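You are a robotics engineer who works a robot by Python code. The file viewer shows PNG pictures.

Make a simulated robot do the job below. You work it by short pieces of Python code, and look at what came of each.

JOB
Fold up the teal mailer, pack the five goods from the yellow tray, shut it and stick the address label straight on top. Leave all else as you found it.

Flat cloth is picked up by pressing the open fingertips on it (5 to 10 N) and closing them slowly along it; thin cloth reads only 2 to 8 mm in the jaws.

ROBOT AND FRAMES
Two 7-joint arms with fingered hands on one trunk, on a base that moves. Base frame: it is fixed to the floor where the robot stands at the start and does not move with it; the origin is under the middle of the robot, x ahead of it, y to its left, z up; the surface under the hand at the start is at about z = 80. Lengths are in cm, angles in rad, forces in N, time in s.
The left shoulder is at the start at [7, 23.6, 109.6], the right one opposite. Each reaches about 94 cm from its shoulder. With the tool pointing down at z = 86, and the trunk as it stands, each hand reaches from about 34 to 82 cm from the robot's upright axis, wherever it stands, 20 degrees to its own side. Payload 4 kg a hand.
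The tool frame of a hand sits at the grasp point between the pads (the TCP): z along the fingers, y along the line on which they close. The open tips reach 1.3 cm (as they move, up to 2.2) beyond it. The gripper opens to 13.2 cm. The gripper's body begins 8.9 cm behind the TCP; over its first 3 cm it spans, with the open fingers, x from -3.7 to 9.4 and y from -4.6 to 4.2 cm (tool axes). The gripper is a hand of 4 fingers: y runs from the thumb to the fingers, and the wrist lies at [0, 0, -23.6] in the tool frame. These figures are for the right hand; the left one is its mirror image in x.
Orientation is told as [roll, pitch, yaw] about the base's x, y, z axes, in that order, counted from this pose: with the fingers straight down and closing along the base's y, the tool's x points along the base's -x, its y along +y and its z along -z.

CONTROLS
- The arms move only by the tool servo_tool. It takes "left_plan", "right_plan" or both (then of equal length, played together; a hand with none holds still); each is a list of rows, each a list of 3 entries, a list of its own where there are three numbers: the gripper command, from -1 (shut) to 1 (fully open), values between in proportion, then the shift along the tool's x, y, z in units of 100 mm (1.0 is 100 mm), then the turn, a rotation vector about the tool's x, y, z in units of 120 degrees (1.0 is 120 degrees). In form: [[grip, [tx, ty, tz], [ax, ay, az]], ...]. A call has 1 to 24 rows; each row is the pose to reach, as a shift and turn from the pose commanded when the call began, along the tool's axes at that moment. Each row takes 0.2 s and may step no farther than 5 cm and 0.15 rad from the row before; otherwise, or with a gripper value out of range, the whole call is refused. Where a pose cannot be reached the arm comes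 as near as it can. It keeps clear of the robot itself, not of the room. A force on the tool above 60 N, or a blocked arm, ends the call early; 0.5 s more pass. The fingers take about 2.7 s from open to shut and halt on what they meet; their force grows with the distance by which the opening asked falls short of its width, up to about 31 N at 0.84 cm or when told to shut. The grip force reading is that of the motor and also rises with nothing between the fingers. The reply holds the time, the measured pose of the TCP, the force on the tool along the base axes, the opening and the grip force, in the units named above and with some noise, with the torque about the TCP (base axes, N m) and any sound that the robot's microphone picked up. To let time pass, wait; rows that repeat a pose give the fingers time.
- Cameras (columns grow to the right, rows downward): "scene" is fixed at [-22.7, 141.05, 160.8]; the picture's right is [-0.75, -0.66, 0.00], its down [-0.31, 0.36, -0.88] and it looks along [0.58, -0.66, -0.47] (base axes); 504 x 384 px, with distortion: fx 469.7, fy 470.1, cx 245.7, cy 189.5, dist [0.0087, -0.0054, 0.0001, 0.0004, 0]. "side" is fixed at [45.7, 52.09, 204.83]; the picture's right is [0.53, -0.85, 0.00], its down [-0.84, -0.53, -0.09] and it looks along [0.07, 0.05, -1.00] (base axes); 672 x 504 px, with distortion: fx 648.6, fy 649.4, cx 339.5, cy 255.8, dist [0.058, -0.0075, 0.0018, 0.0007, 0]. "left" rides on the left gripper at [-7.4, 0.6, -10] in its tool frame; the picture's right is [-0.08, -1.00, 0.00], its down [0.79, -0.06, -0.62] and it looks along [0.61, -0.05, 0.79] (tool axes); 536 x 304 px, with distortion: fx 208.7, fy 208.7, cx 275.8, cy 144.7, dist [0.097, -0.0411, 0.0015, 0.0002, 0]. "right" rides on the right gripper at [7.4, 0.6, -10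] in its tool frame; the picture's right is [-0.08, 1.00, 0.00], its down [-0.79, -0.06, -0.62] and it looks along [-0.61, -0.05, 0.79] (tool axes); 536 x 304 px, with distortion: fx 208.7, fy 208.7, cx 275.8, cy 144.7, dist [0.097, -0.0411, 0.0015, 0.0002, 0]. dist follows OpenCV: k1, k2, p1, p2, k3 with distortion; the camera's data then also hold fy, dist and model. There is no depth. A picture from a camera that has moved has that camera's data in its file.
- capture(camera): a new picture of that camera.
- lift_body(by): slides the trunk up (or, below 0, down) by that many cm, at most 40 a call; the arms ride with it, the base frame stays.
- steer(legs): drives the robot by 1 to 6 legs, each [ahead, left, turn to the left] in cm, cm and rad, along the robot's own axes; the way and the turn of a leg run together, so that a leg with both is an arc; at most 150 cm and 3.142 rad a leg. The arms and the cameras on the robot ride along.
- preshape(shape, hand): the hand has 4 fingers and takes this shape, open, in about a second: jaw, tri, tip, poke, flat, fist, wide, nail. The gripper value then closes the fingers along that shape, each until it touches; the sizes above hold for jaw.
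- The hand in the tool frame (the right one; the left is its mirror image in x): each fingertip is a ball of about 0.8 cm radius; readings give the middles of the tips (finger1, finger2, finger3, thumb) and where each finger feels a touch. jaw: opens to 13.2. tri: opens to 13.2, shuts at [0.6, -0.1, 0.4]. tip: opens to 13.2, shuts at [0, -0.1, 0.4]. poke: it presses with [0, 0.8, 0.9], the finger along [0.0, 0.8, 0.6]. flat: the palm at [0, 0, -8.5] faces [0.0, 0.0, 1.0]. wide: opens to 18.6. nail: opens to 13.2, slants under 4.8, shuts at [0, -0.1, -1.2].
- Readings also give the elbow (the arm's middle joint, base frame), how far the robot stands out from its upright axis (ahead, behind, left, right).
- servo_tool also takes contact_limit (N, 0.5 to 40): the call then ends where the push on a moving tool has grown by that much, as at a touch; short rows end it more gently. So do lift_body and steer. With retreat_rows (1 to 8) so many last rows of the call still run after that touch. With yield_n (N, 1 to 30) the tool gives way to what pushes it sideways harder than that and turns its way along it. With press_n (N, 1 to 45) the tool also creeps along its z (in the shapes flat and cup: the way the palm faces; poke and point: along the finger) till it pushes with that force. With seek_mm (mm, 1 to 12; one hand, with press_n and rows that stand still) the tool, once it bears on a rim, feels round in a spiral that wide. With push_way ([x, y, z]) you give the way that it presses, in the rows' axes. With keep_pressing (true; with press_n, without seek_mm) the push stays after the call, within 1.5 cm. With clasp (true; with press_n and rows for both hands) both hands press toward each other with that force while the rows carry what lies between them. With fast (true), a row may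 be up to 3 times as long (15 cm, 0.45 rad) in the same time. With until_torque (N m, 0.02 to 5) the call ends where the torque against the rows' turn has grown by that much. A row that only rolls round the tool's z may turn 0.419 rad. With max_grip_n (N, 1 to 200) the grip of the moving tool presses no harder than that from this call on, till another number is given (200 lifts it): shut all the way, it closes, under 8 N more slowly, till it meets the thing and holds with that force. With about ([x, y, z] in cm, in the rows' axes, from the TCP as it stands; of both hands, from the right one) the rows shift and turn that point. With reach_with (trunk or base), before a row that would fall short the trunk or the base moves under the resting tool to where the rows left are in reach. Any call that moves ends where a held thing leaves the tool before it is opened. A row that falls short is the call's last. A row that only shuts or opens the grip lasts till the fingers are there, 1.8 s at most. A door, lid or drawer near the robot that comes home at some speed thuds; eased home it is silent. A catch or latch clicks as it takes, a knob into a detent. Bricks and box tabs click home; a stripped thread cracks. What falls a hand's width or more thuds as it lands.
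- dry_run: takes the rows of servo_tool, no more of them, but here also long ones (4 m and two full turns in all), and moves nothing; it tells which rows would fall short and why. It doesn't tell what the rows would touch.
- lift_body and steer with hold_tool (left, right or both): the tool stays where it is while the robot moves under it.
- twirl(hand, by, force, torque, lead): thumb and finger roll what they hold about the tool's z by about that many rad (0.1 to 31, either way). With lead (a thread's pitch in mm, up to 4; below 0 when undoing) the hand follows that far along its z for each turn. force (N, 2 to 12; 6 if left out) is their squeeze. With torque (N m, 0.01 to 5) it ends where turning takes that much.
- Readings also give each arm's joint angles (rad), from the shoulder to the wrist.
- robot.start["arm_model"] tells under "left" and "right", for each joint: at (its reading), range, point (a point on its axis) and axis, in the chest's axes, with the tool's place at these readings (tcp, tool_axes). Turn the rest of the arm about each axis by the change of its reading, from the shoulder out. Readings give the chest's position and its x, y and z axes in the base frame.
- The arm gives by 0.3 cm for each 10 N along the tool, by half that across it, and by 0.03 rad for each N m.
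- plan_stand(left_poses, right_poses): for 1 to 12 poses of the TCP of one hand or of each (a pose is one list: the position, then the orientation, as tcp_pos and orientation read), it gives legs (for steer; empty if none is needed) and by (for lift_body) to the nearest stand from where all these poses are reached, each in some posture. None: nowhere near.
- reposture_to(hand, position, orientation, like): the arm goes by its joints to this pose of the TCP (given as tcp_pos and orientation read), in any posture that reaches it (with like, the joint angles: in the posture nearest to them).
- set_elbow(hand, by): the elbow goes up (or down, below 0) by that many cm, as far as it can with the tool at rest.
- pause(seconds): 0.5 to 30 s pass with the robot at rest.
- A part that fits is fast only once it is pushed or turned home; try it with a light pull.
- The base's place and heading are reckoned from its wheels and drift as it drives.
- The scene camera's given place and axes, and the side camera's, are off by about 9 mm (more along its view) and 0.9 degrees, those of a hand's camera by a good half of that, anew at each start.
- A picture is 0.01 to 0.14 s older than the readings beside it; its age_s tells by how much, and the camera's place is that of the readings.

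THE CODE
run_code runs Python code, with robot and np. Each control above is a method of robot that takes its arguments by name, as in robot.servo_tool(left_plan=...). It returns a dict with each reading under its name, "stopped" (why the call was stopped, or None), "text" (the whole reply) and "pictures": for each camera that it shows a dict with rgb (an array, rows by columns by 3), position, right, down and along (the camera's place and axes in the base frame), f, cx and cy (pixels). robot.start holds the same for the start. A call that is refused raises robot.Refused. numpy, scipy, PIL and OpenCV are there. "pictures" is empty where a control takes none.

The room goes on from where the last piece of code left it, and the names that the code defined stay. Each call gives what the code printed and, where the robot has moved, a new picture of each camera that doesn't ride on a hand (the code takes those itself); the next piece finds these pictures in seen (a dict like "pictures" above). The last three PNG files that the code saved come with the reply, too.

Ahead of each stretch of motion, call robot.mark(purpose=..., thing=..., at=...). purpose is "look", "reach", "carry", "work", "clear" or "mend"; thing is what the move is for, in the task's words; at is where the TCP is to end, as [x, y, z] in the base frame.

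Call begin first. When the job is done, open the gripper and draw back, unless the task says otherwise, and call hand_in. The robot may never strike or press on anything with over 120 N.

Request:
begin()

```text
The code runs in /workdir/runs/start0.
clock: 0.0
left_tcp_pos: [44.86, 50.48, 106.53]
left_orientation: [-0.003, 0.002, 0.0]
left_force: [-0.5, 0.1, 0.6]
left_torque: [0.0, 0.01, 0.0]
left_grip_width: 13.19
left_gripper_force: 0.1
left_shape: jaw
left_fingertips: [[-2.34, 7.46, 0.52], [0.08, 7.31, 0.5], [2.26, 7.33, 0.5], [0.04, -7.66, 0.35]]
left_joint angles: [-0.15, 2.559, -0.014, 1.616, -1.223, 0.956, -2.841]
left_elbow: [14.5, 42.67, 137.96]
right_tcp_pos: [54.13, 3.9, 100.43]
right_orientation: [-0.001, 0.002, 0.0]
right_force: [-0.3, -0.3, -0.1]
right_torque: [0.02, -0.05, -0.01]
right_grip_width: 13.19
right_gripper_force: 0.1
right_shape: jaw
right_fingertips: [[2.28, 7.43, 0.53], [-0.05, 7.42, 0.44], [-2.33, 7.35, 0.55], [0.04, -7.53, 0.38]]
right_joint angles: [2.236, -0.051, -1.922, 1.234, -1.461, 0.747, 1.208]
right_elbow: [34.69, -18.82, 130.33]
trunk travel left (down, up): [-57.5, 36.5]
robot x, y, heading: [0.2, 0.13, 0.003]
stands out: [59.5, 28.8, 58.7, 29.6]
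chest position: [0.41, 0.17, 109.59]
chest axes: [[1.0, 0.0, -0.0032], [0.0, 1.0, -0.0018], [0.0032, 0.0018, 1.0]]
at 0 s; pictures: scene, side
```

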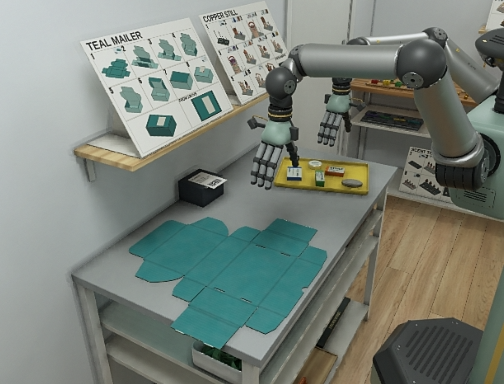

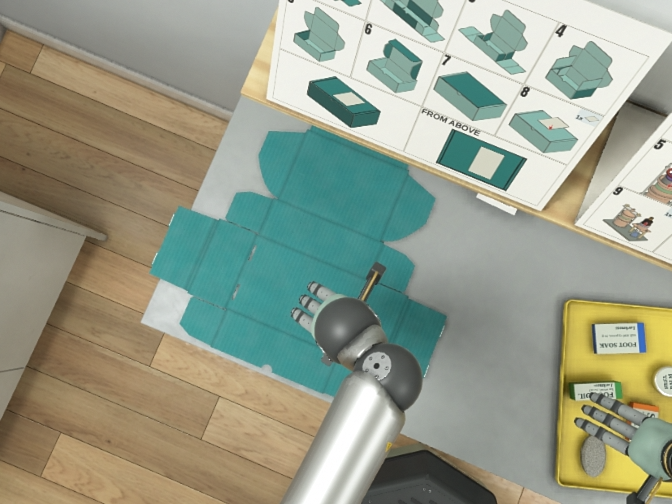

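```python
import numpy as np, cv2
from PIL import Image
print(robot.start.keys())
print(robot.start['text'] if 'text' in robot.start else '')
pics={}
for c in ['scene','side','left','right']:
    r=robot.capture(camera=c)
    p=r['pictures'][c]
    pics[c]=p
    print(c,{k:v for k,v in p.items() if k!='rgb'})
def save(img,name,scale=1,crop=None):
    im=Image.fromarray(np.asarray(img).astype(np.uint8))
    if crop: im=im.crop(crop)
    if scale!=1: im=im.resize((int(im.width*scale),int(im.height*scale)),Image.LANCZOS)
    im.save(name)
save(pics['left']['rgb'],'l.png',2)
save(pics['right']['rgb'],'r.png',2)
save(pics['scene']['rgb'],'s.png',3)
print(robot.start['arm_model'])
```

```text
dict_keys(['stopped', 'text', 'clock', 'left_tcp_pos', 'left_orientation', 'left_force', 'left_torque', 'left_grip_width', 'left_gripper_force', 'left_shape', 'left_fingertips', 'left_joint angles', 'left_elbow', 'right_tcp_pos', 'right_orientation', 'right_force', 'right_torque', 'right_grip_width', 'right_gripper_force', 'right_shape', 'right_fingertips', 'right_joint angles', 'right_elbow', 'trunk travel left (down, up)', 'robot x, y, heading', 'stands out', 'chest position', 'chest axes', 'pictures', 'arm_model'])
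clock: 0.0
left_tcp_pos: [44.86, 50.48, 106.53]
left_orientation: [-0.003, 0.002, 0.0]
left_force: [-0.5, 0.1, 0.6]
left_torque: [0.0, 0.01, 0.0]
left_grip_width: 13.19
left_gripper_force: 0.1
left_shape: jaw
left_fingertips: [[-2.34, 7.46, 0.52], [0.08, 7.31, 0.5], [2.26, 7.33, 0.5], [0.04, -7.66, 0.35]]
left_joint angles: [-0.15, 2.559, -0.014, 1.616, -1.223, 0.956, -2.841]
left_elbow: [14.5, 42.67, 137.96]
right_tcp_pos: [54.13, 3.9, 100.43]
right_orientation: [-0.001, 0.002, 0.0]
right_force: [-0.3, -0.3, -0.1]
right_torque: [0.02, -0.05, -0.01]
right_grip_width: 13.19
right_gripper_force: 0.1
right_shape: jaw
right_fingertips: [[2.28, 7.43, 0.53], [-0.05, 7.42, 0.44], [-2.33, 7.35, 0.55], [0.04, -7.53, 0.38]]
right_joint angles: [2.236, -0.051, -1.922, 1.234, -1.461, 0.747, 1.208]
right_elbow: [34.69, -18.82, 130.33]
trunk travel left (down, up): [-57.5, 36.5]
robot x, y, heading: [0.2, 0.13, 0.003]
stands out: [59.5, 28.8, 58.7, 29.6]
chest position: [0.41, 0.17, 109.59]
chest axes: [[1.0, 0.0, -0.0032], [0.0, 1.0, -0.0018], [0.0032, 0.0018, 1.0]]
scene {'position': array([-22.7 , 141.05, 160.8 ]), 'right': array([-0.7524, -0.6587,  0.    ]), 'down': array([-0.3125,  0.357 , -0.8803]), 'along': array([ 0.5798, -0.6623, -0.4745]), 'f': 469.7, 'cx': 245.7, 'cy': 189.5, 'fy': 470.1, 'dist': array([ 0.0087, -0.0054,  0.0001,  0.0004,  0.    ]), 'model': 'radial', 'age_s': 0.042}
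side {'position': array([ 45.7 ,  52.09, 204.83]), 'right': array([ 0.5328, -0.8462,  0.    ]), 'down': array([-0.843 , -0.5307, -0.0875]), 'along': array([ 0.0741,  0.0466, -0.9962]), 'f': 648.6, 'cx': 339.5, 'cy': 255.8, 'fy': 649.4, 'dist': array([ 0.058 , -0.0075,  0.0018,  0.0007,  0.    ]), 'model': 'radial', 'age_s': 0.04}
left {'position': array([ 52.13,  51.08, 116.5 ]), 'right': array([ 0.0779, -0.997 ,  0.0013]), 'down': array([-0.7836, -0.0604,  0.6183]), 'along': array([-0.6164, -0.0492, -0.786 ]), 'f': 208.7, 'cx': 275.8, 'cy': 144.7, 'fy': 208.7, 'dist': array([ 0.097 , -0.0411,  0.0015,  0.0002,  0.    ]), 'model': 'radial', 'age_s': 0.048}
right {'position': array([ 46.93,   4.43, 110.34]), 'right': array([ 0.0778,  0.997 , -0.0029]), 'down': array([ 0.7851, -0.0595,  0.6166]), 'along': array([ 0.6145, -0.0502, -0.7873]), 'f': 208.7, 'cx': 275.8, 'cy': 144.7, 'fy': 208.7, 'dist': array([ 0.097 , -0.0411,  0.0015,  0.0002,  0.    ]), 'model': 'radial', 'age_s': 0.041}
{'left': {'at': [-0.1494, 2.559, -0.01466, 1.61617, -1.22348, 0.95609, -2.84105], 'range': [[-1.15192, 2.96706], [-0.40143, 2.56563], [-2.56563, 2.56563], [0.03491, 2.51327], [-1.46608, 1.46608], [-2.00713, 2.00713], [-3.00197, 3.00197]], 'point': [[6.65, 16.03, 0.08], [6.65, 23.35, 0.09], [7.92, 29.07, 8.71], [13.98, 42.45, 28.34], [42.0, 43.83, 25.56], [43.92, 49.96, 21.06], [43.95, 49.98, 15.56]], 'axis': [[0.0, -1.0, -0.0018], [0.9893, 0.0003, -0.1457], [-0.1217, -0.5487, -0.8271], [-0.0947, 0.8359, -0.5406], [-0.1663, -0.5487, -0.8193], [-0.9551, 0.2962, -0.0044], [-0.0055, -0.0027, 1.0]], 'slides': [False, False, False, False, False, False, False], 'tcp': [44.05, 50.03, -2.57], 'tool_axes': [[-1.0, 0.0001, -0.0055], [0.0001, 1.0, 0.0027], [0.0055, 0.0027, -1.0]]}, 'right': {'at': [2.23646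, -0.05079, -1.92161, 1.23465, -1.46014, 0.74735, 1.20724], 'range': [[-1.15192, 2.96706], [-0.40143, 2.56563], [-2.56563, 2.56563], [0.03491, 2.51327], [-1.46608, 1.46608], [-2.00713, 2.00713], [-3.00197, 3.00197]], 'point': [[6.65, -16.42, 0.02], [6.65, -23.75, 0.01], [14.81, -23.23, 6.46], [34.42, -19.08, 20.59], [48.44, 5.38, 20.59], [53.46, 3.49, 14.85], [53.49, 3.51, 9.35]], 'axis': [[0.0, -1.0, -0.0018], [0.6201, 0.0014, -0.7845], [0.7835, 0.0497, 0.6194], [-0.596, 0.3419, 0.7265], [0.6817, -0.2626, 0.6828], [0.3559, 0.9345, 0.0042], [0.0056, 0.0024, -1.0]], 'slides': [False, False, False, False, False, False, False], 'tcp': [53.59, 3.55, -8.78], 'tool_axes': [[-1.0, 0.0002, -0.0056], [0.0002, 1.0, 0.0024], [0.0056, 0.0024, -1.0]]}}
at 0 s; pictures: l.png, r.png, s.png
```

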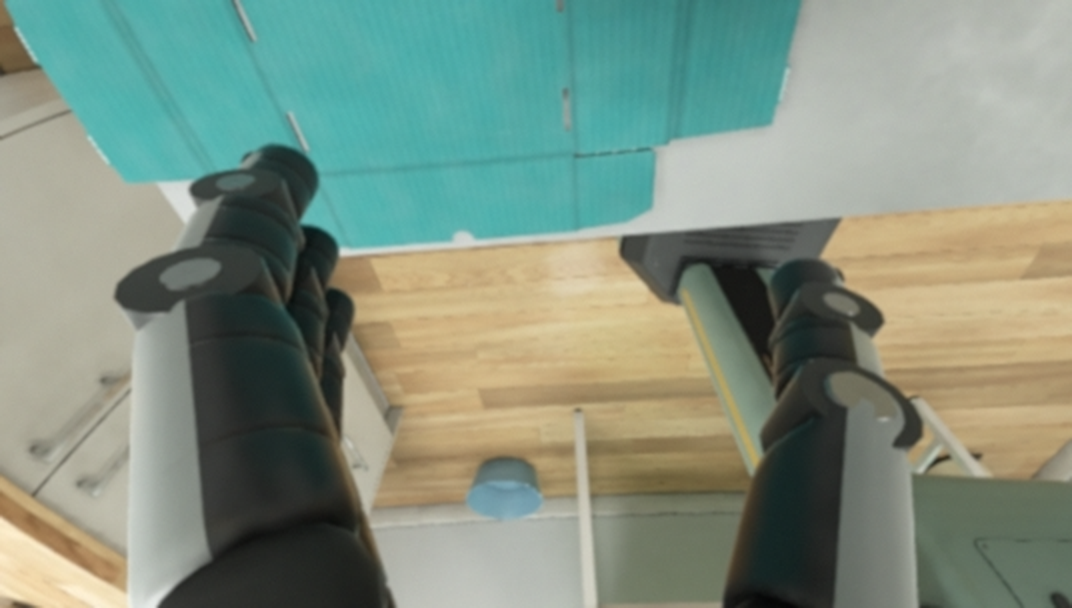

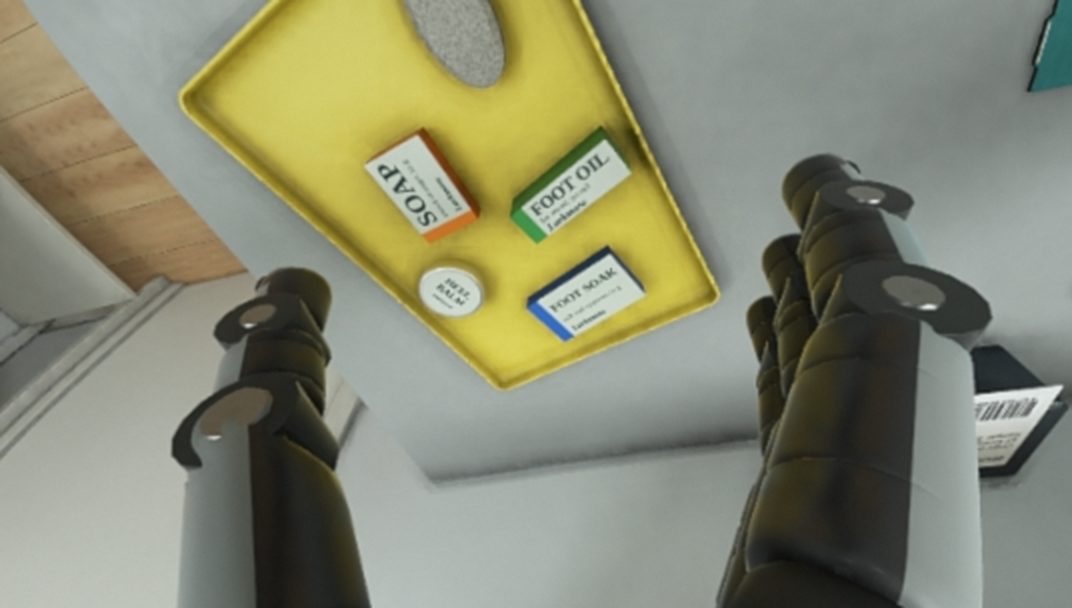

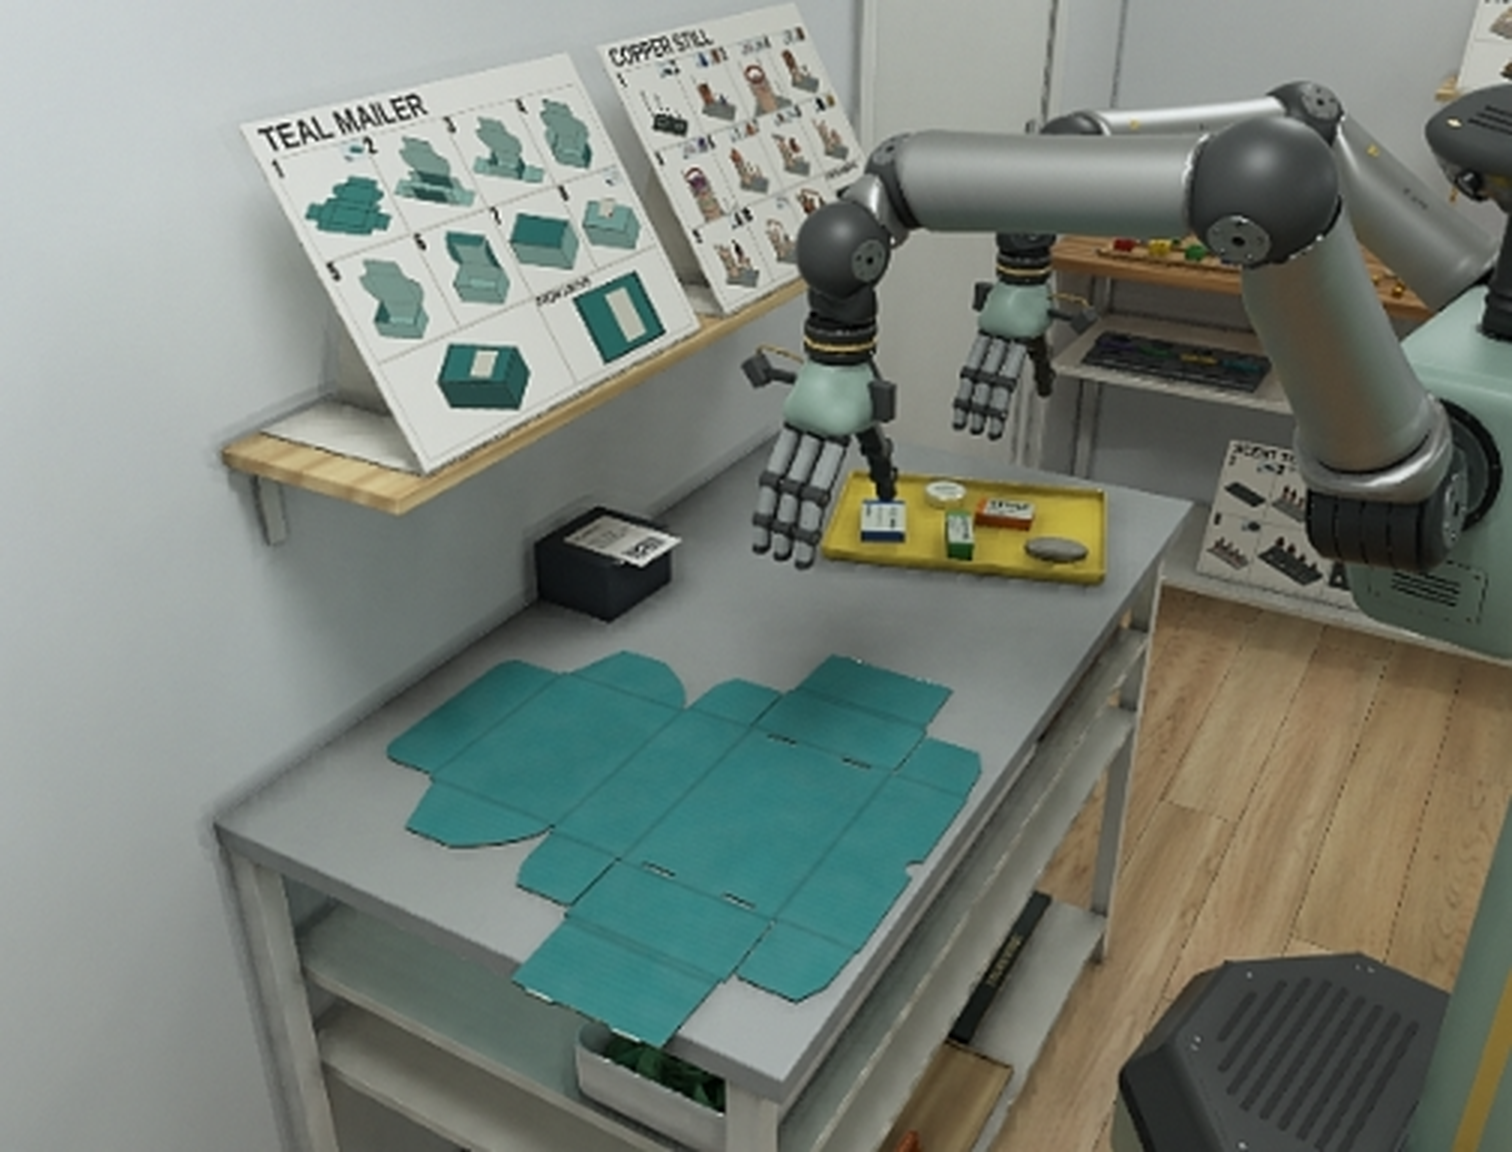

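```python
def avg(c,n=8):
    acc=None
    for i in range(n):
        r=robot.capture(camera=c); p=r['pictures'][c]
        a=p['rgb'].astype(np.float32)
        acc=a if acc is None else acc+a
    p=dict(p); p['rgb']=np.clip(acc/n,0,255).astype(np.uint8); p['rgbf']=acc/n
    p['clock']=r.get('clock')
    return p
S0=avg('scene',10); D0=avg('side',10)
print(S0['clock'],D0['clock'])
save(S0['rgb'],'a.png',8,(75,10,240,165))
save(D0['rgb'],'b.png',3.5,(250,0,672,230))
save(D0['rgb'],'c.png',4,(130,100,470,420))
```

```text
None None
at 0 s; pictures: a.png, b.png, c.png
```

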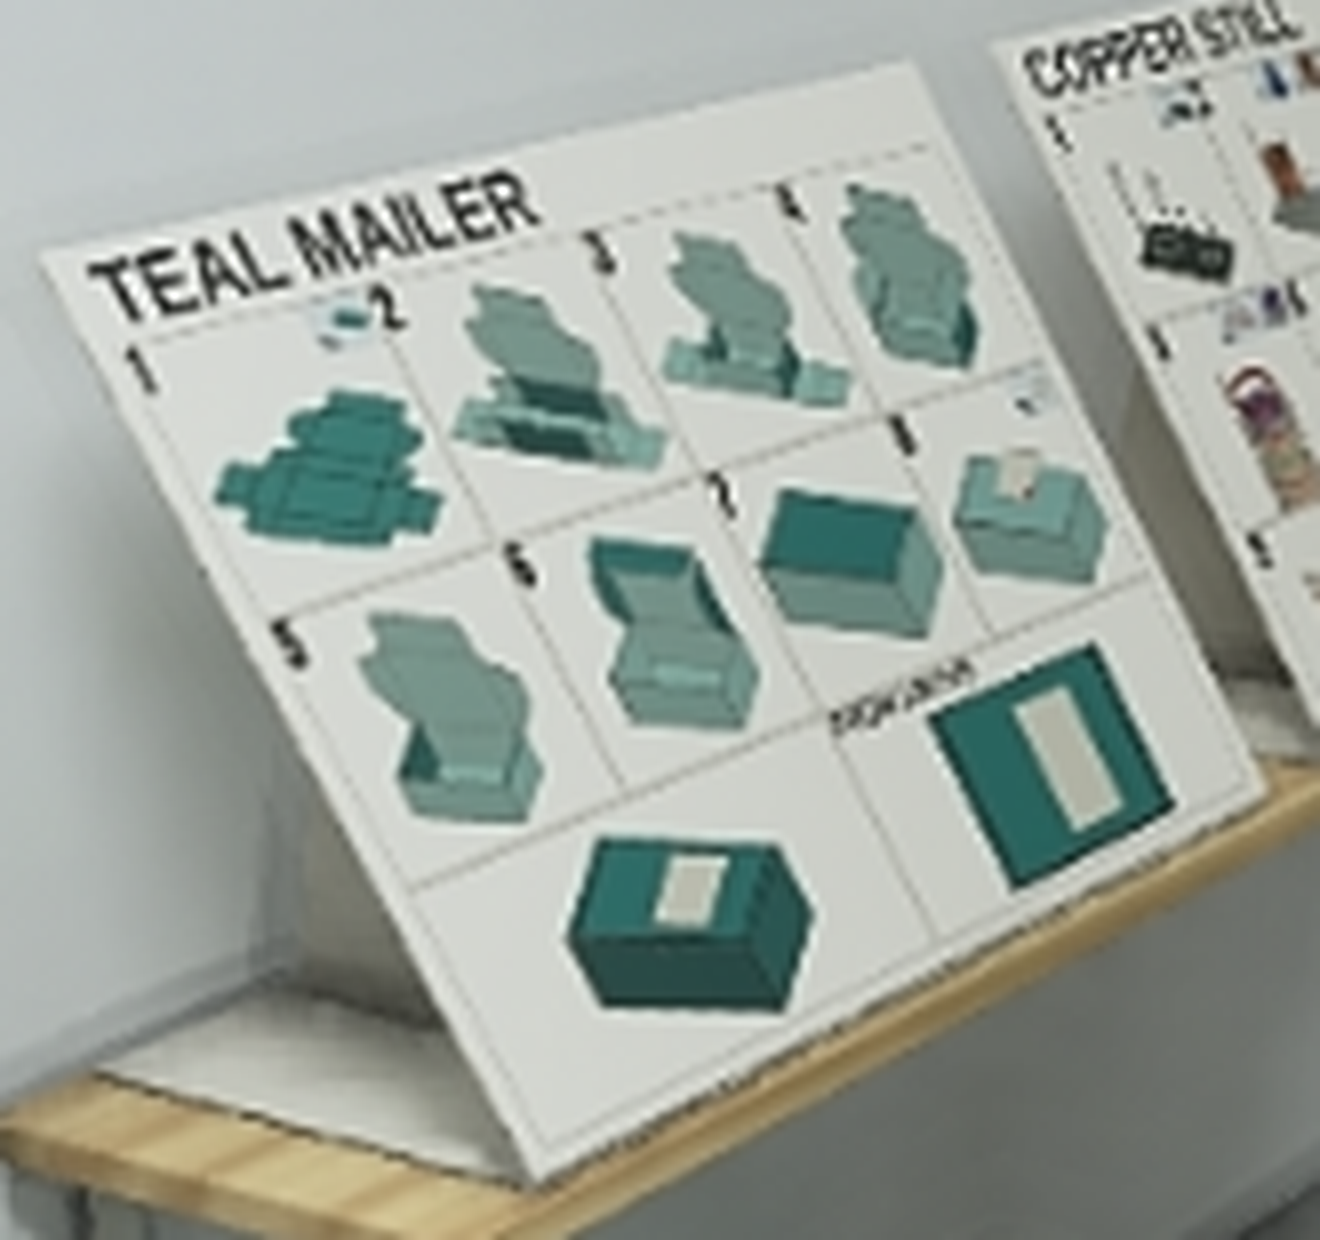

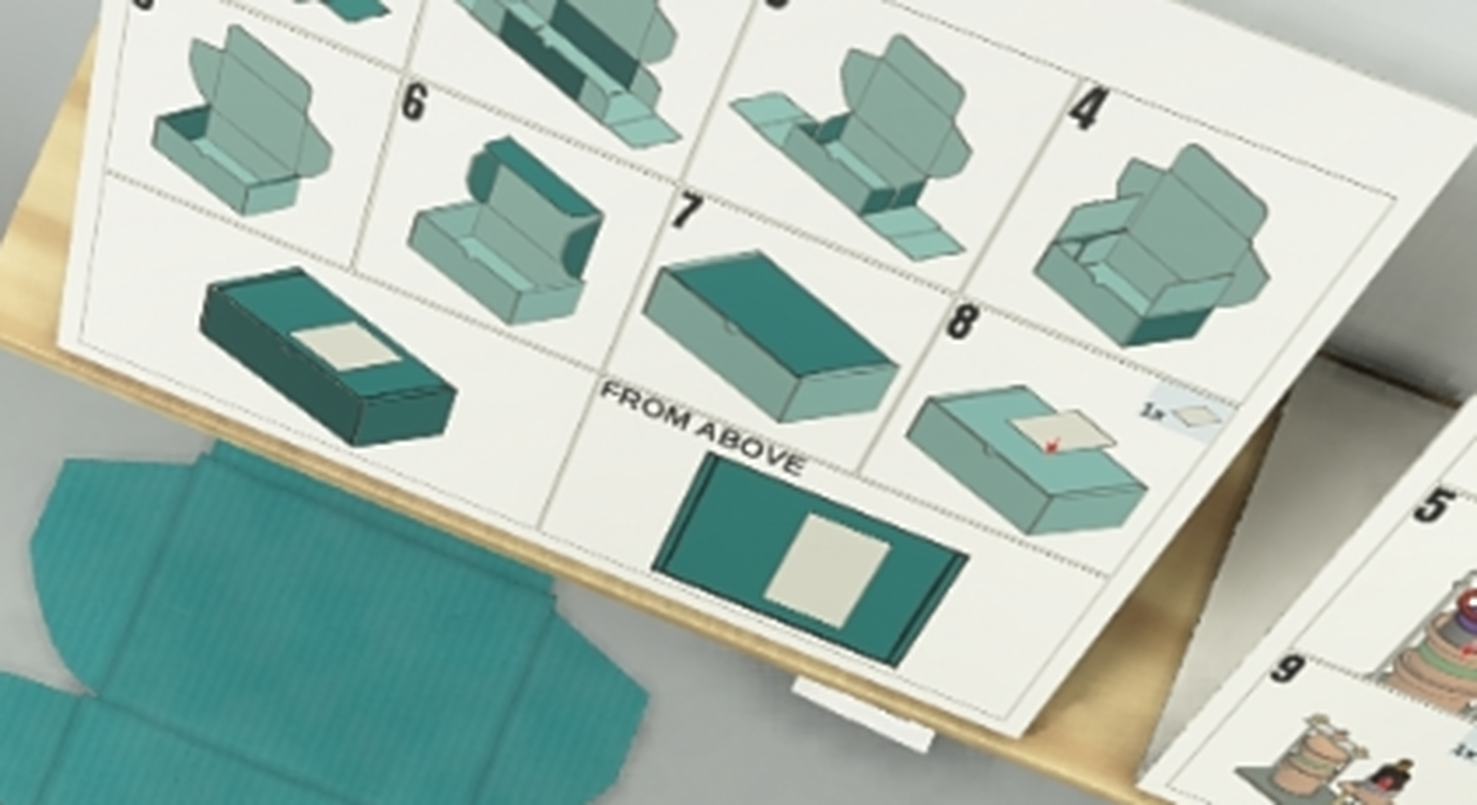

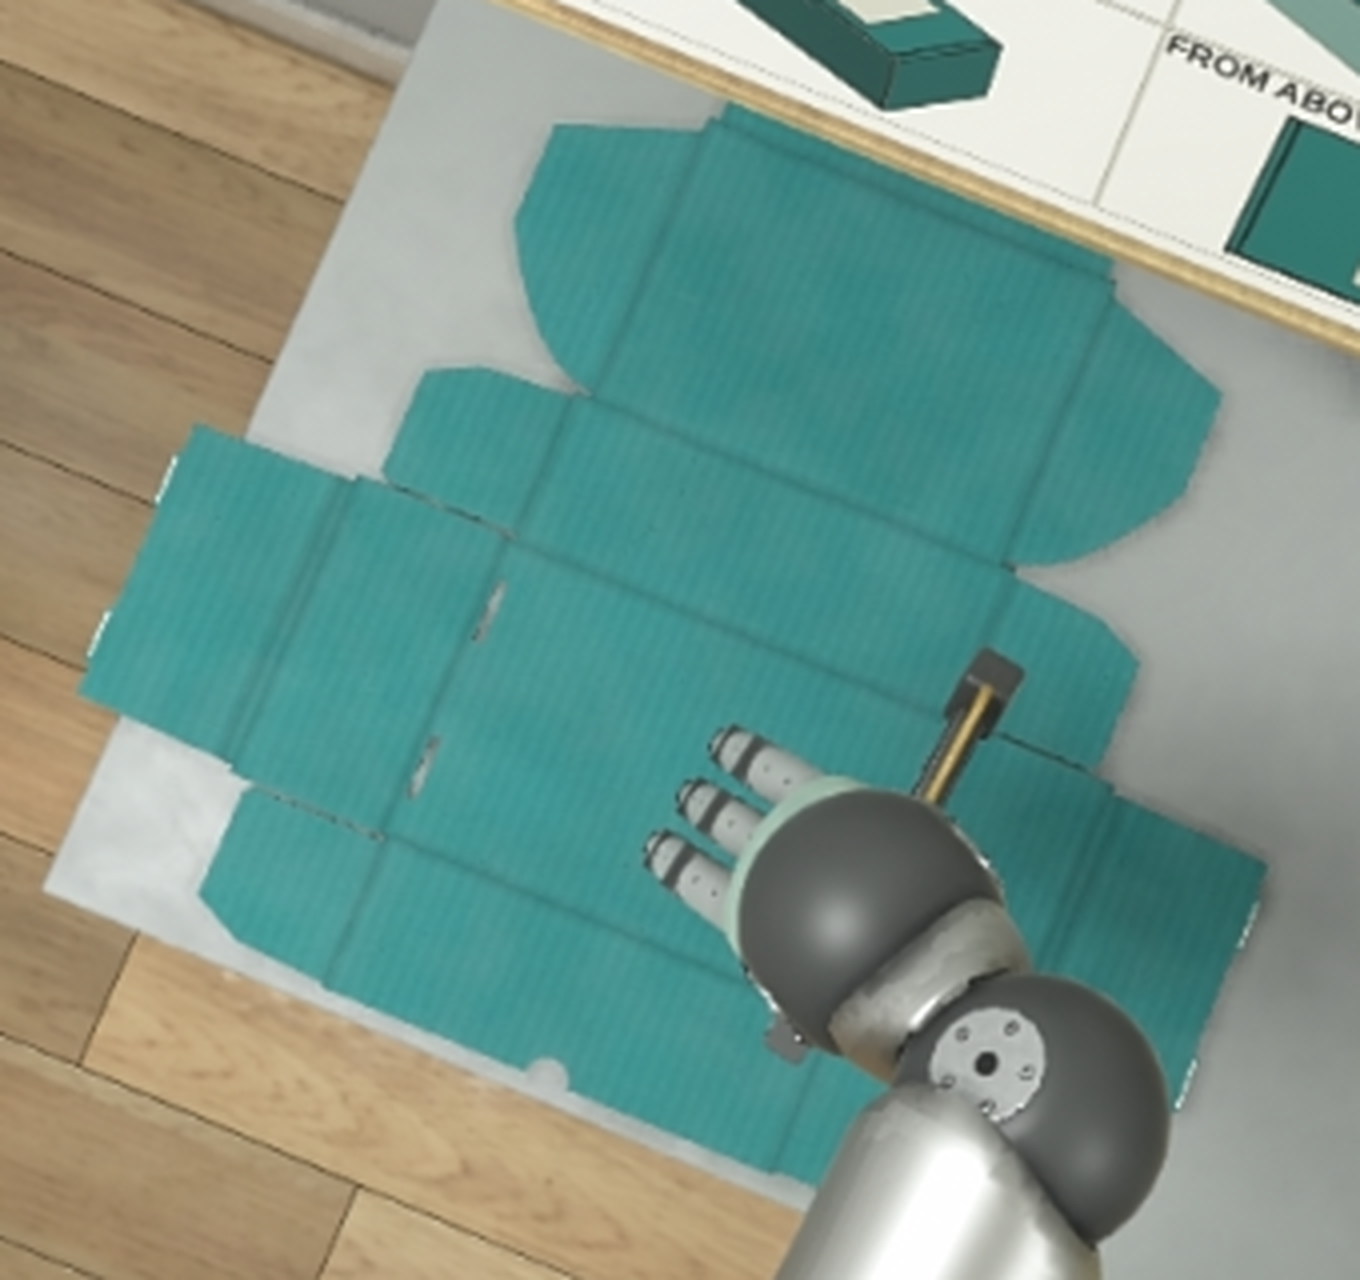

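```python
from scipy.spatial.transform import Rotation as Rot
from PIL import ImageDraw
def K(p): return np.array([[p['f'],0,p['cx']],[0,p.get('fy',p['f']),p['cy']],[0,0,1.]])
def Rc(p): return np.stack([p['right'],p['down'],p['along']])
def proj(p,X):
    X=np.atleast_2d(np.asarray(X,float))
    c=(X-p['position'])@Rc(p).T
    x=c[:,0]/c[:,2]; y=c[:,1]/c[:,2]
    k1,k2,p1,p2,k3=p['dist']
    r2=x*x+y*y; f=1+k1*r2+k2*r2*r2+k3*r2**3
    xd=x*f+2*p1*x*y+p2*(r2+2*x*x); yd=y*f+p1*(r2+2*y*y)+2*p2*x*y
    uv=np.stack([p['f']*xd+p['cx'],p['fy']*yd+p['cy']],1)
    uv[(c[:,2]<=0)|(r2>3.2)]=-1e4
    return uv
def ray(p,uv):
    uv=np.atleast_2d(np.asarray(uv,float))
    n=cv2.undistortPointsIter(uv.reshape(-1,1,2),K(p),np.array(p['dist']),None,None,(cv2.TERM_CRITERIA_COUNT|cv2.TERM_CRITERIA_EPS,50,1e-9)).reshape(-1,2)
    d=np.c_[n,np.ones(len(n))]@Rc(p)
    return d/np.linalg.norm(d,axis=1,keepdims=True)
def back(p,uv,z):
    d=ray(p,uv); t=(z-p['position'][2])/d[:,2]
    return p['position']+d*t[:,None]
def tri(obs):
    A=np.zeros((3,3)); b=np.zeros(3)
    for p,uv in obs:
        d=ray(p,uv)[0]; M=np.eye(3)-np.outer(d,d); A+=M; b+=M@p['position']
    X=np.linalg.solve(A,b)
    return X,[float(np.linalg.norm(np.cross(ray(p,uv)[0],X-p['position']))) for p,uv in obs]
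def topview(p,z,xr,yr,s=10,grid=5):
    # up = +x, left = +y
    H=int((xr[1]-xr[0])*s); W=int((yr[1]-yr[0])*s)
    xs=xr[1]-(np.arange(H)+.5)/s; ys=yr[1]-(np.arange(W)+.5)/s
    X,Y=np.meshgrid(xs,ys,indexing='ij')
    uv=proj(p,np.c_[X.ravel(),Y.ravel(),np.full(X.size,z)]).astype(np.float32)
    im=cv2.remap(p['rgb'],uv[:,0].reshape(H,W),uv[:,1].reshape(H,W),cv2.INTER_CUBIC)
    im=Image.fromarray(im); d=ImageDraw.Draw(im,'RGBA')
    if grid:
        for x in np.arange(np.ceil(xr[0]/grid)*grid,xr[1],grid):
            v=(xr[1]-x)*s; d.line([(0,v),(W,v)],fill=(255,0,0,60)); d.text((2,v),f'{x:g}',fill=(255,0,0,255))
        for y in np.arange(np.ceil(yr[0]/grid)*grid,yr[1],grid):
            u=(yr[1]-y)*s; d.line([(u,0),(u,H)],fill=(255,0,0,60)); d.text((u+2,2),f'{y:g}',fill=(255,0,0,255))
    return im
topview(D0,80,(15,115),(-30,105),10).save('a.png')
topview(S0,80,(15,115),(-30,105),10).save('b.png')
L0=avg('left',6); R0=avg('right',6)
a=np.array(topview(L0,80,(15,115),(-30,105),10)); b=np.array(topview(R0,80,(15,115),(-30,105),10))
a[:,800:]=b[:,800:]
Image.fromarray(a).save('c.png')
```

```text
at 0 s; pictures: a.png, b.png, c.png
```

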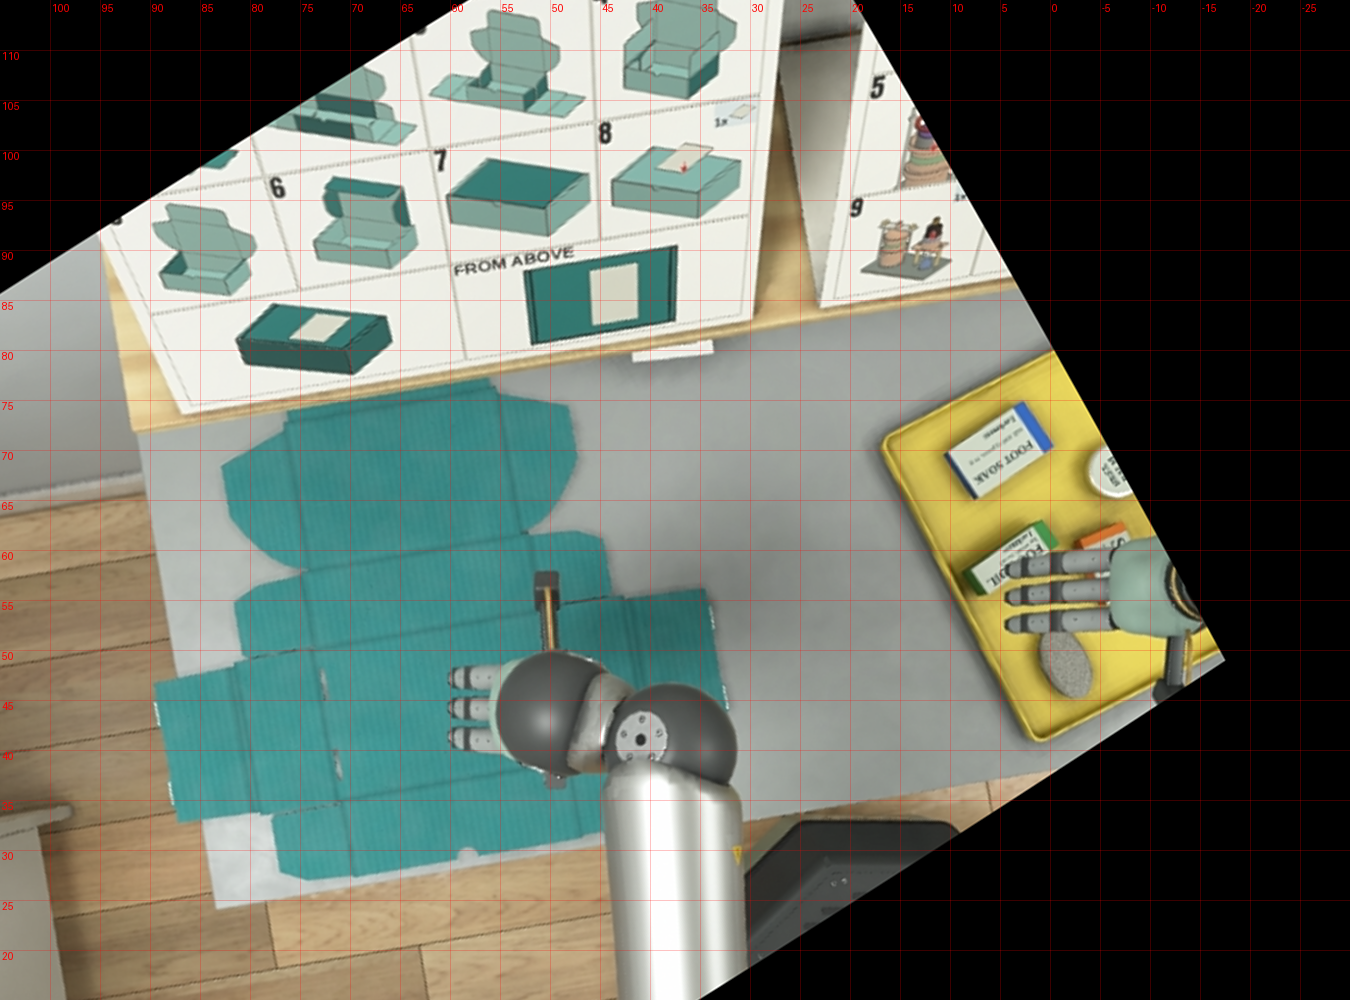

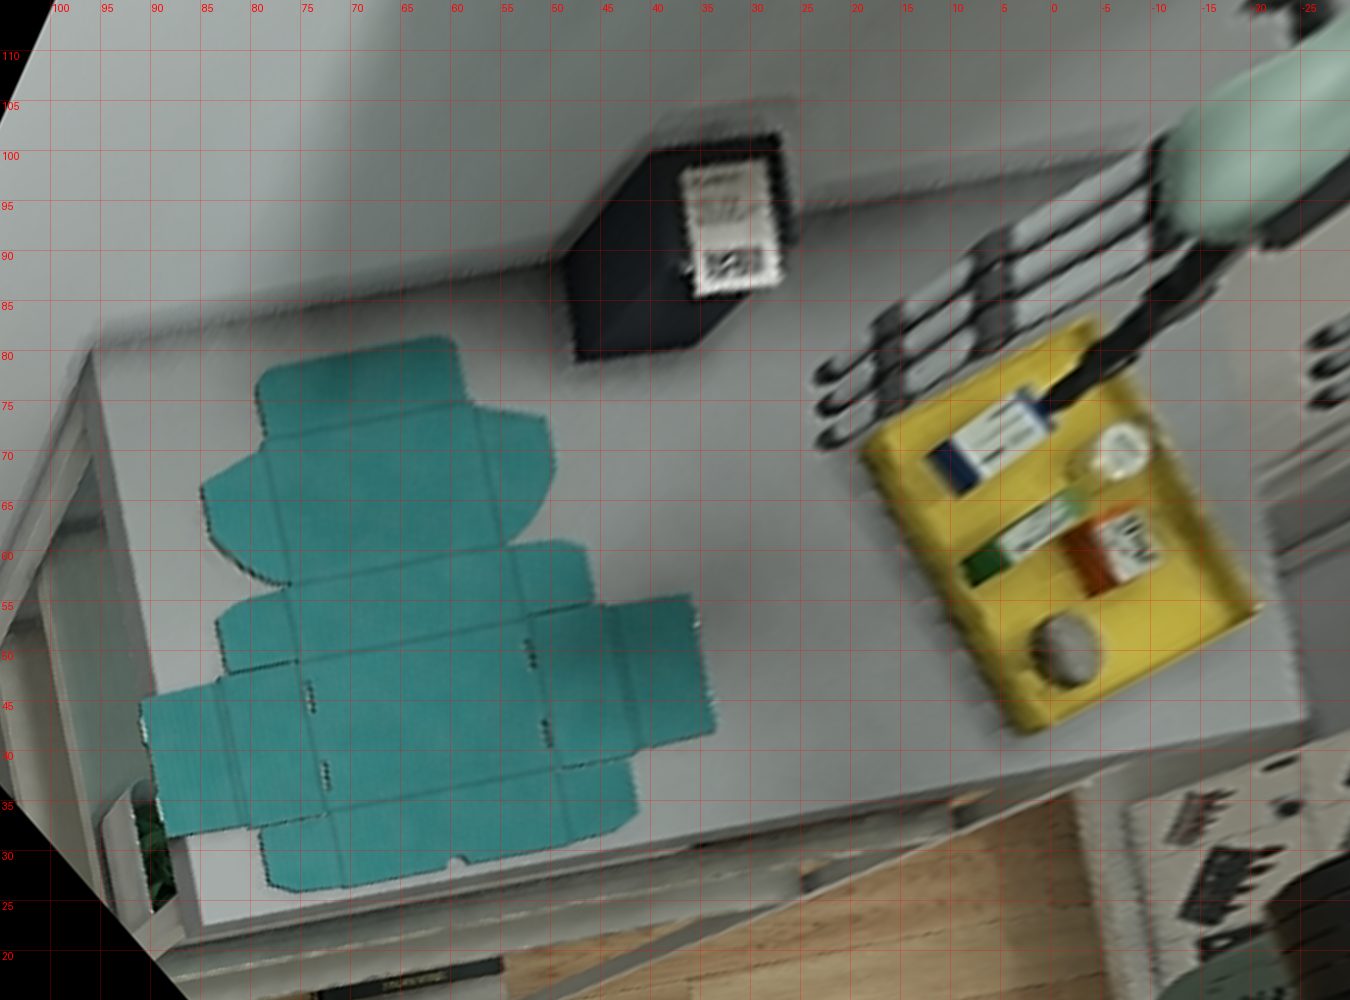

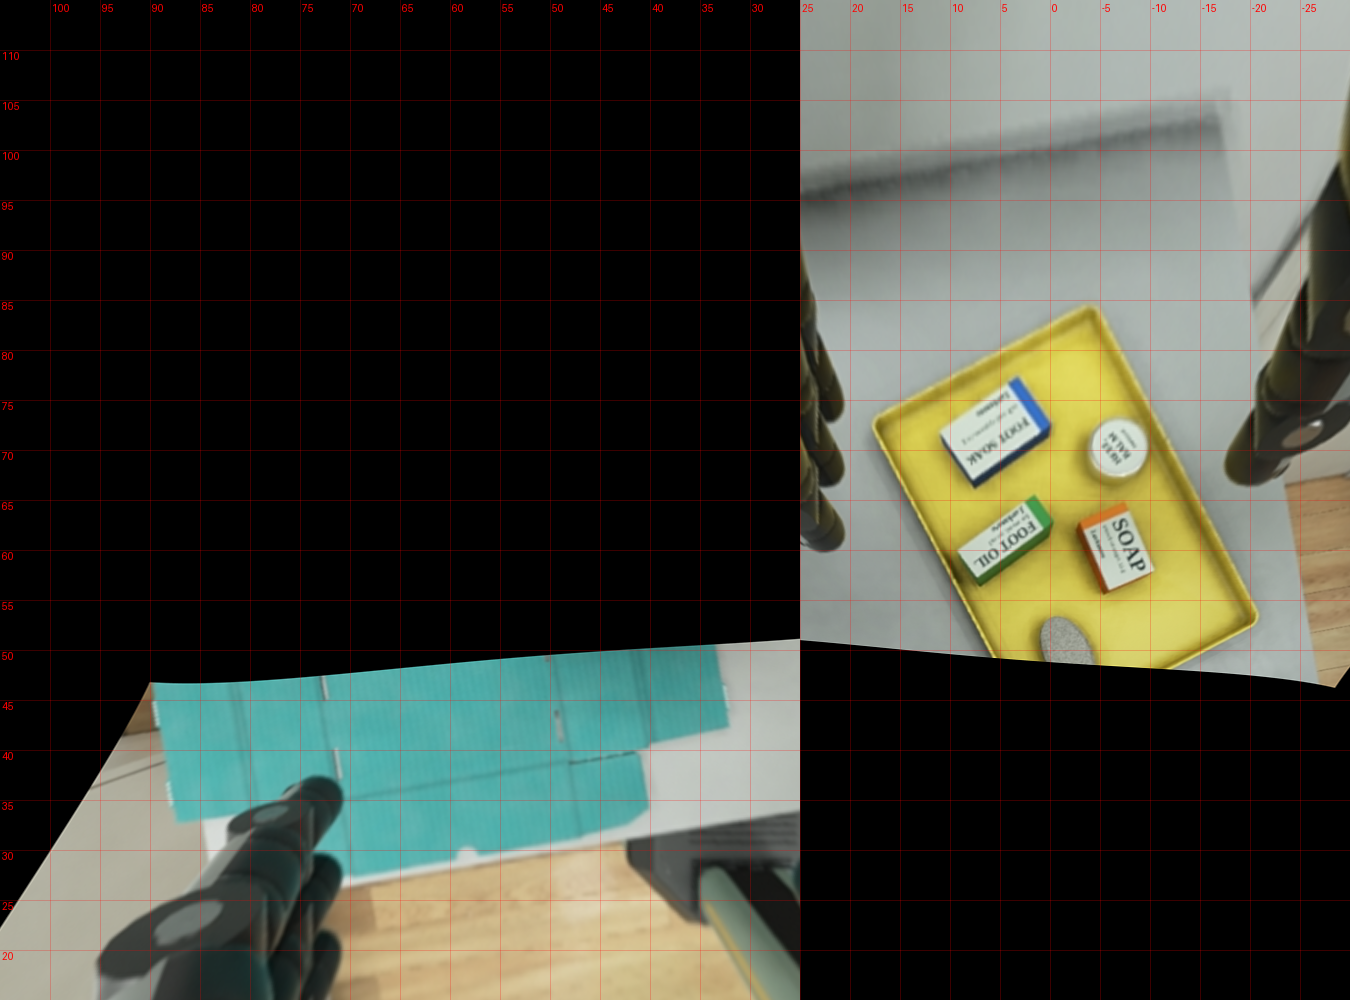

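```python
import time
def zoom(p,box,s,name,pts=None,step=10,gamma=1.0,lines=None):
    x0,y0,x1,y1=box
    img=p['rgbf'] if 'rgbf' in p else p['rgb'].astype(np.float32)
    if gamma!=1: img=255*(np.clip(img,0,255)/255)**gamma
    W=int((x1-x0)*s); H=int((y1-y0)*s)
    # output pixel (i,j) <-> source pixel coord x0+i/s
    mx,my=np.meshgrid(x0+np.arange(W)/s,y0+np.arange(H)/s)
    o=cv2.remap(img.astype(np.float32),mx.astype(np.float32),my.astype(np.float32),cv2.INTER_CUBIC)
    im=Image.fromarray(np.clip(o,0,255).astype(np.uint8)); d=ImageDraw.Draw(im,'RGBA')
    if step:
        for x in range(int(np.ceil(x0/step)*step),int(x1),step):
            d.line([((x-x0)*s,0),((x-x0)*s,8)],fill=(255,0,0,255)); d.text(((x-x0)*s+2,8),str(x),fill=(255,0,0,255))
        for y in range(int(np.ceil(y0/step)*step),int(y1),step):
            d.line([(0,(y-y0)*s),(8,(y-y0)*s)],fill=(255,0,0,255)); d.text((10,(y-y0)*s-4),str(y),fill=(255,0,0,255))
    if pts is not None:
        for q in np.atleast_2d(pts):
            u,v=(q[0]-x0)*s,(q[1]-y0)*s
            d.ellipse([u-3,v-3,u+3,v+3],outline=(255,0,0,255))
    if lines is not None:
        for ln in lines:
            ln=np.asarray(ln)
            if (ln<-5000).any(): continue
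            d.line([((q[0]-x0)*s,(q[1]-y0)*s) for q in ln],fill=(255,60,0,170),width=1)
    if name: im.save(name)
    return im
zoom(S0,(120,205,340,360),7,'a.png',gamma=0.8)
zoom(L0,(0,0,430,160),3.6,'b.png',step=20)
zoom(S0,(160,140,400,220),6,'c.png',gamma=0.7)
```

```text
at 0 s; pictures: a.png, b.png, c.png
```

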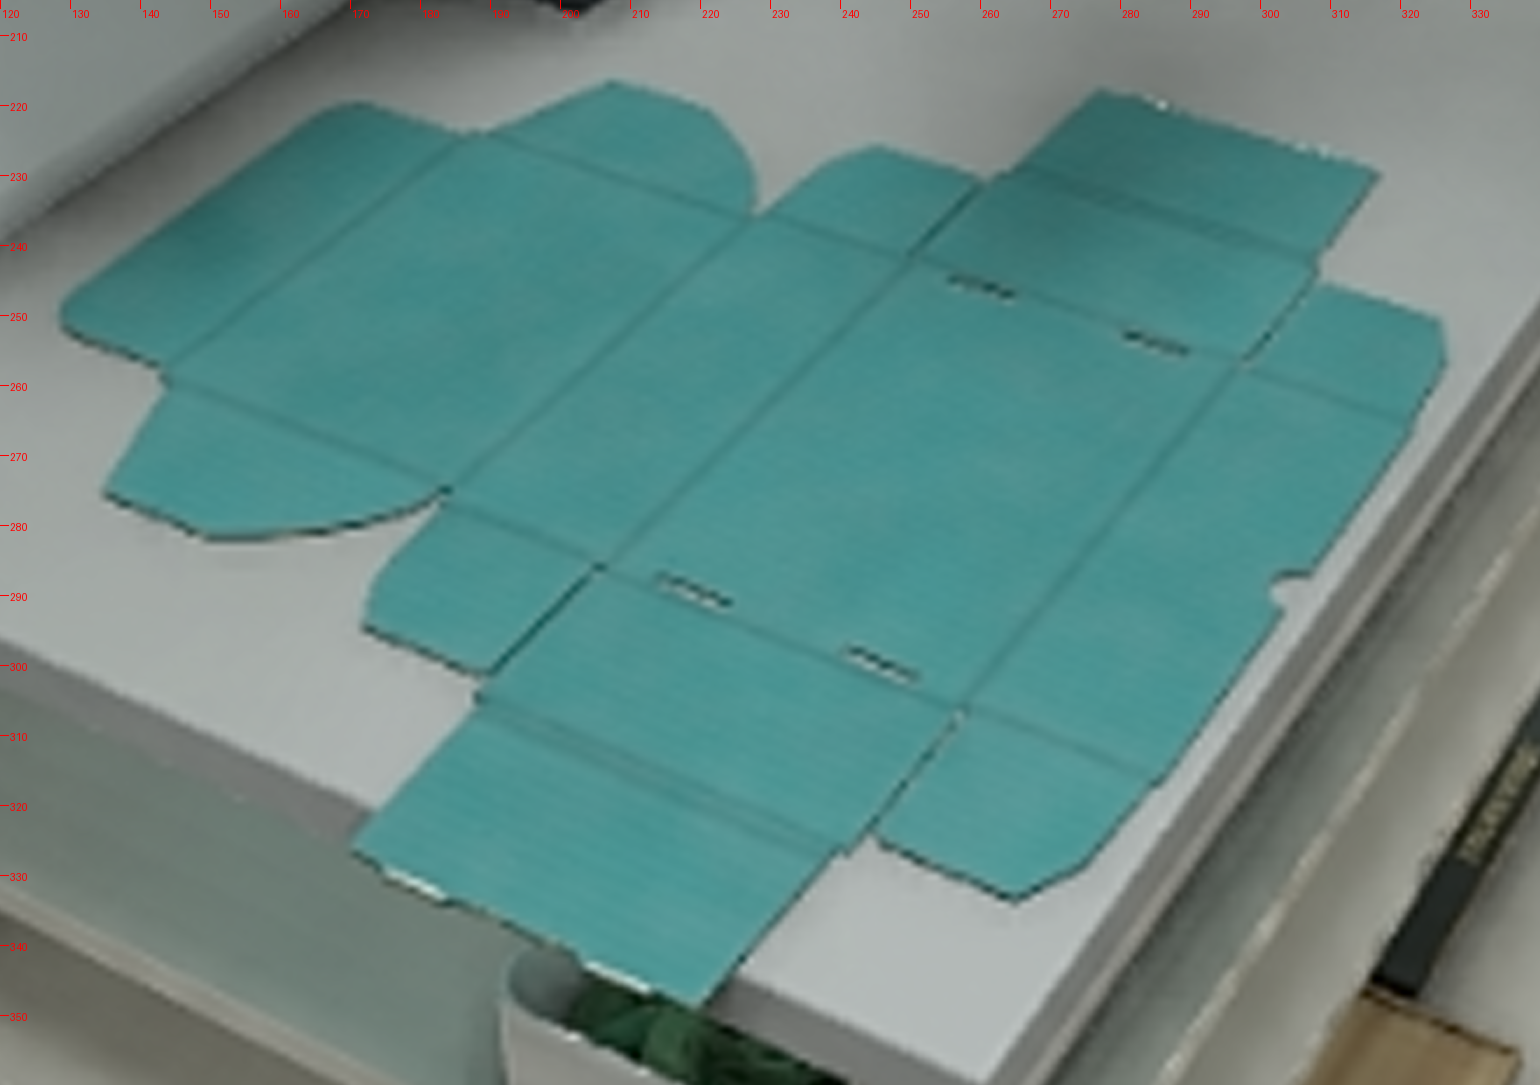

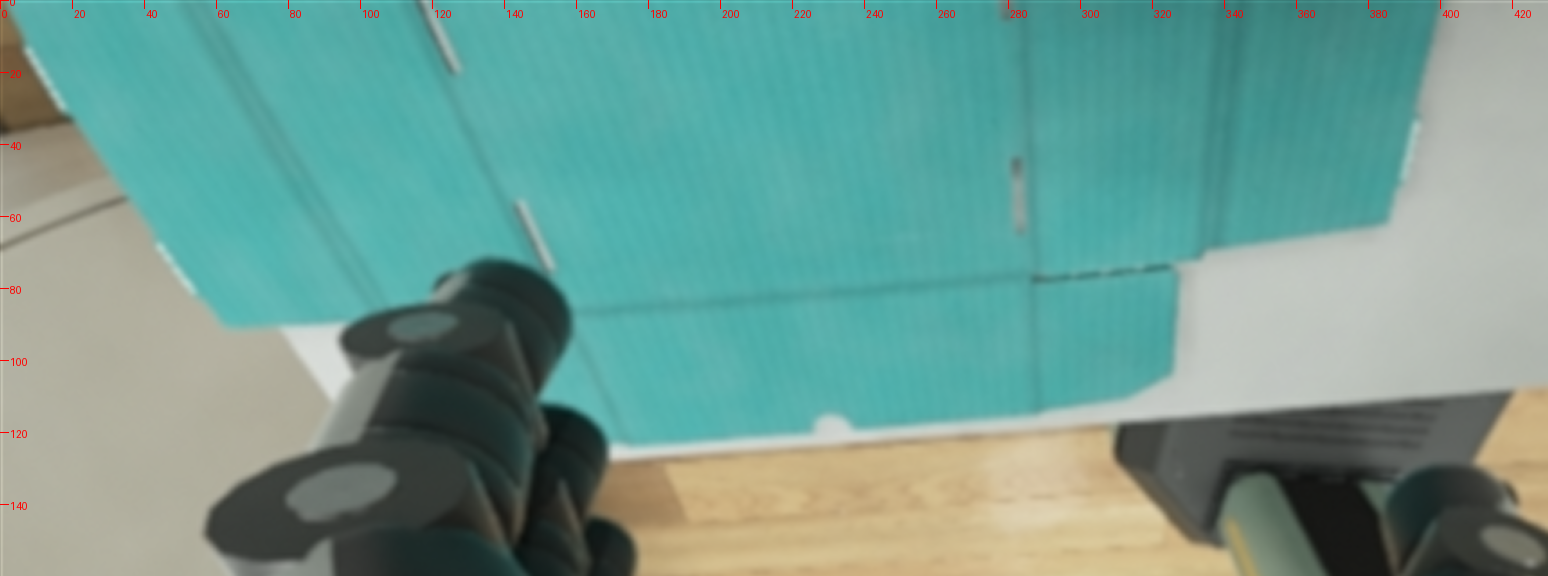

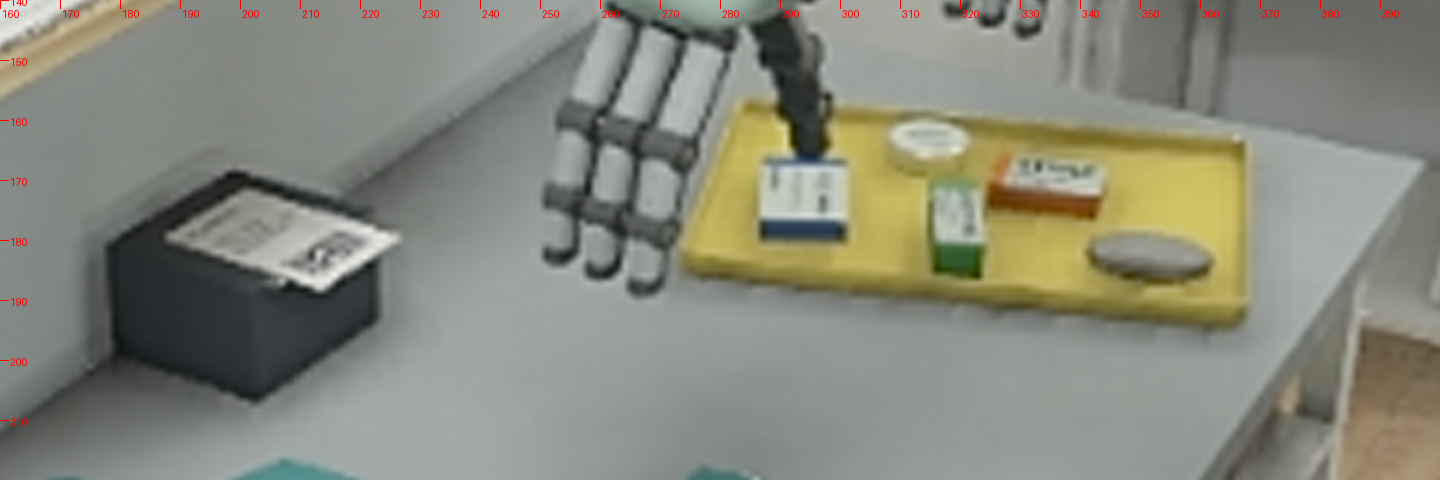

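```python
zoom(D0,(140,115,310,400),5,'a.png',gamma=1.0)
zoom(D0,(290,115,460,400),5,'b.png',gamma=1.0)
zoom(D0,(540,285,672,504),6,'c.png',gamma=1.0)
```

```text
at 0 s; pictures: a.png, b.png, c.png
```

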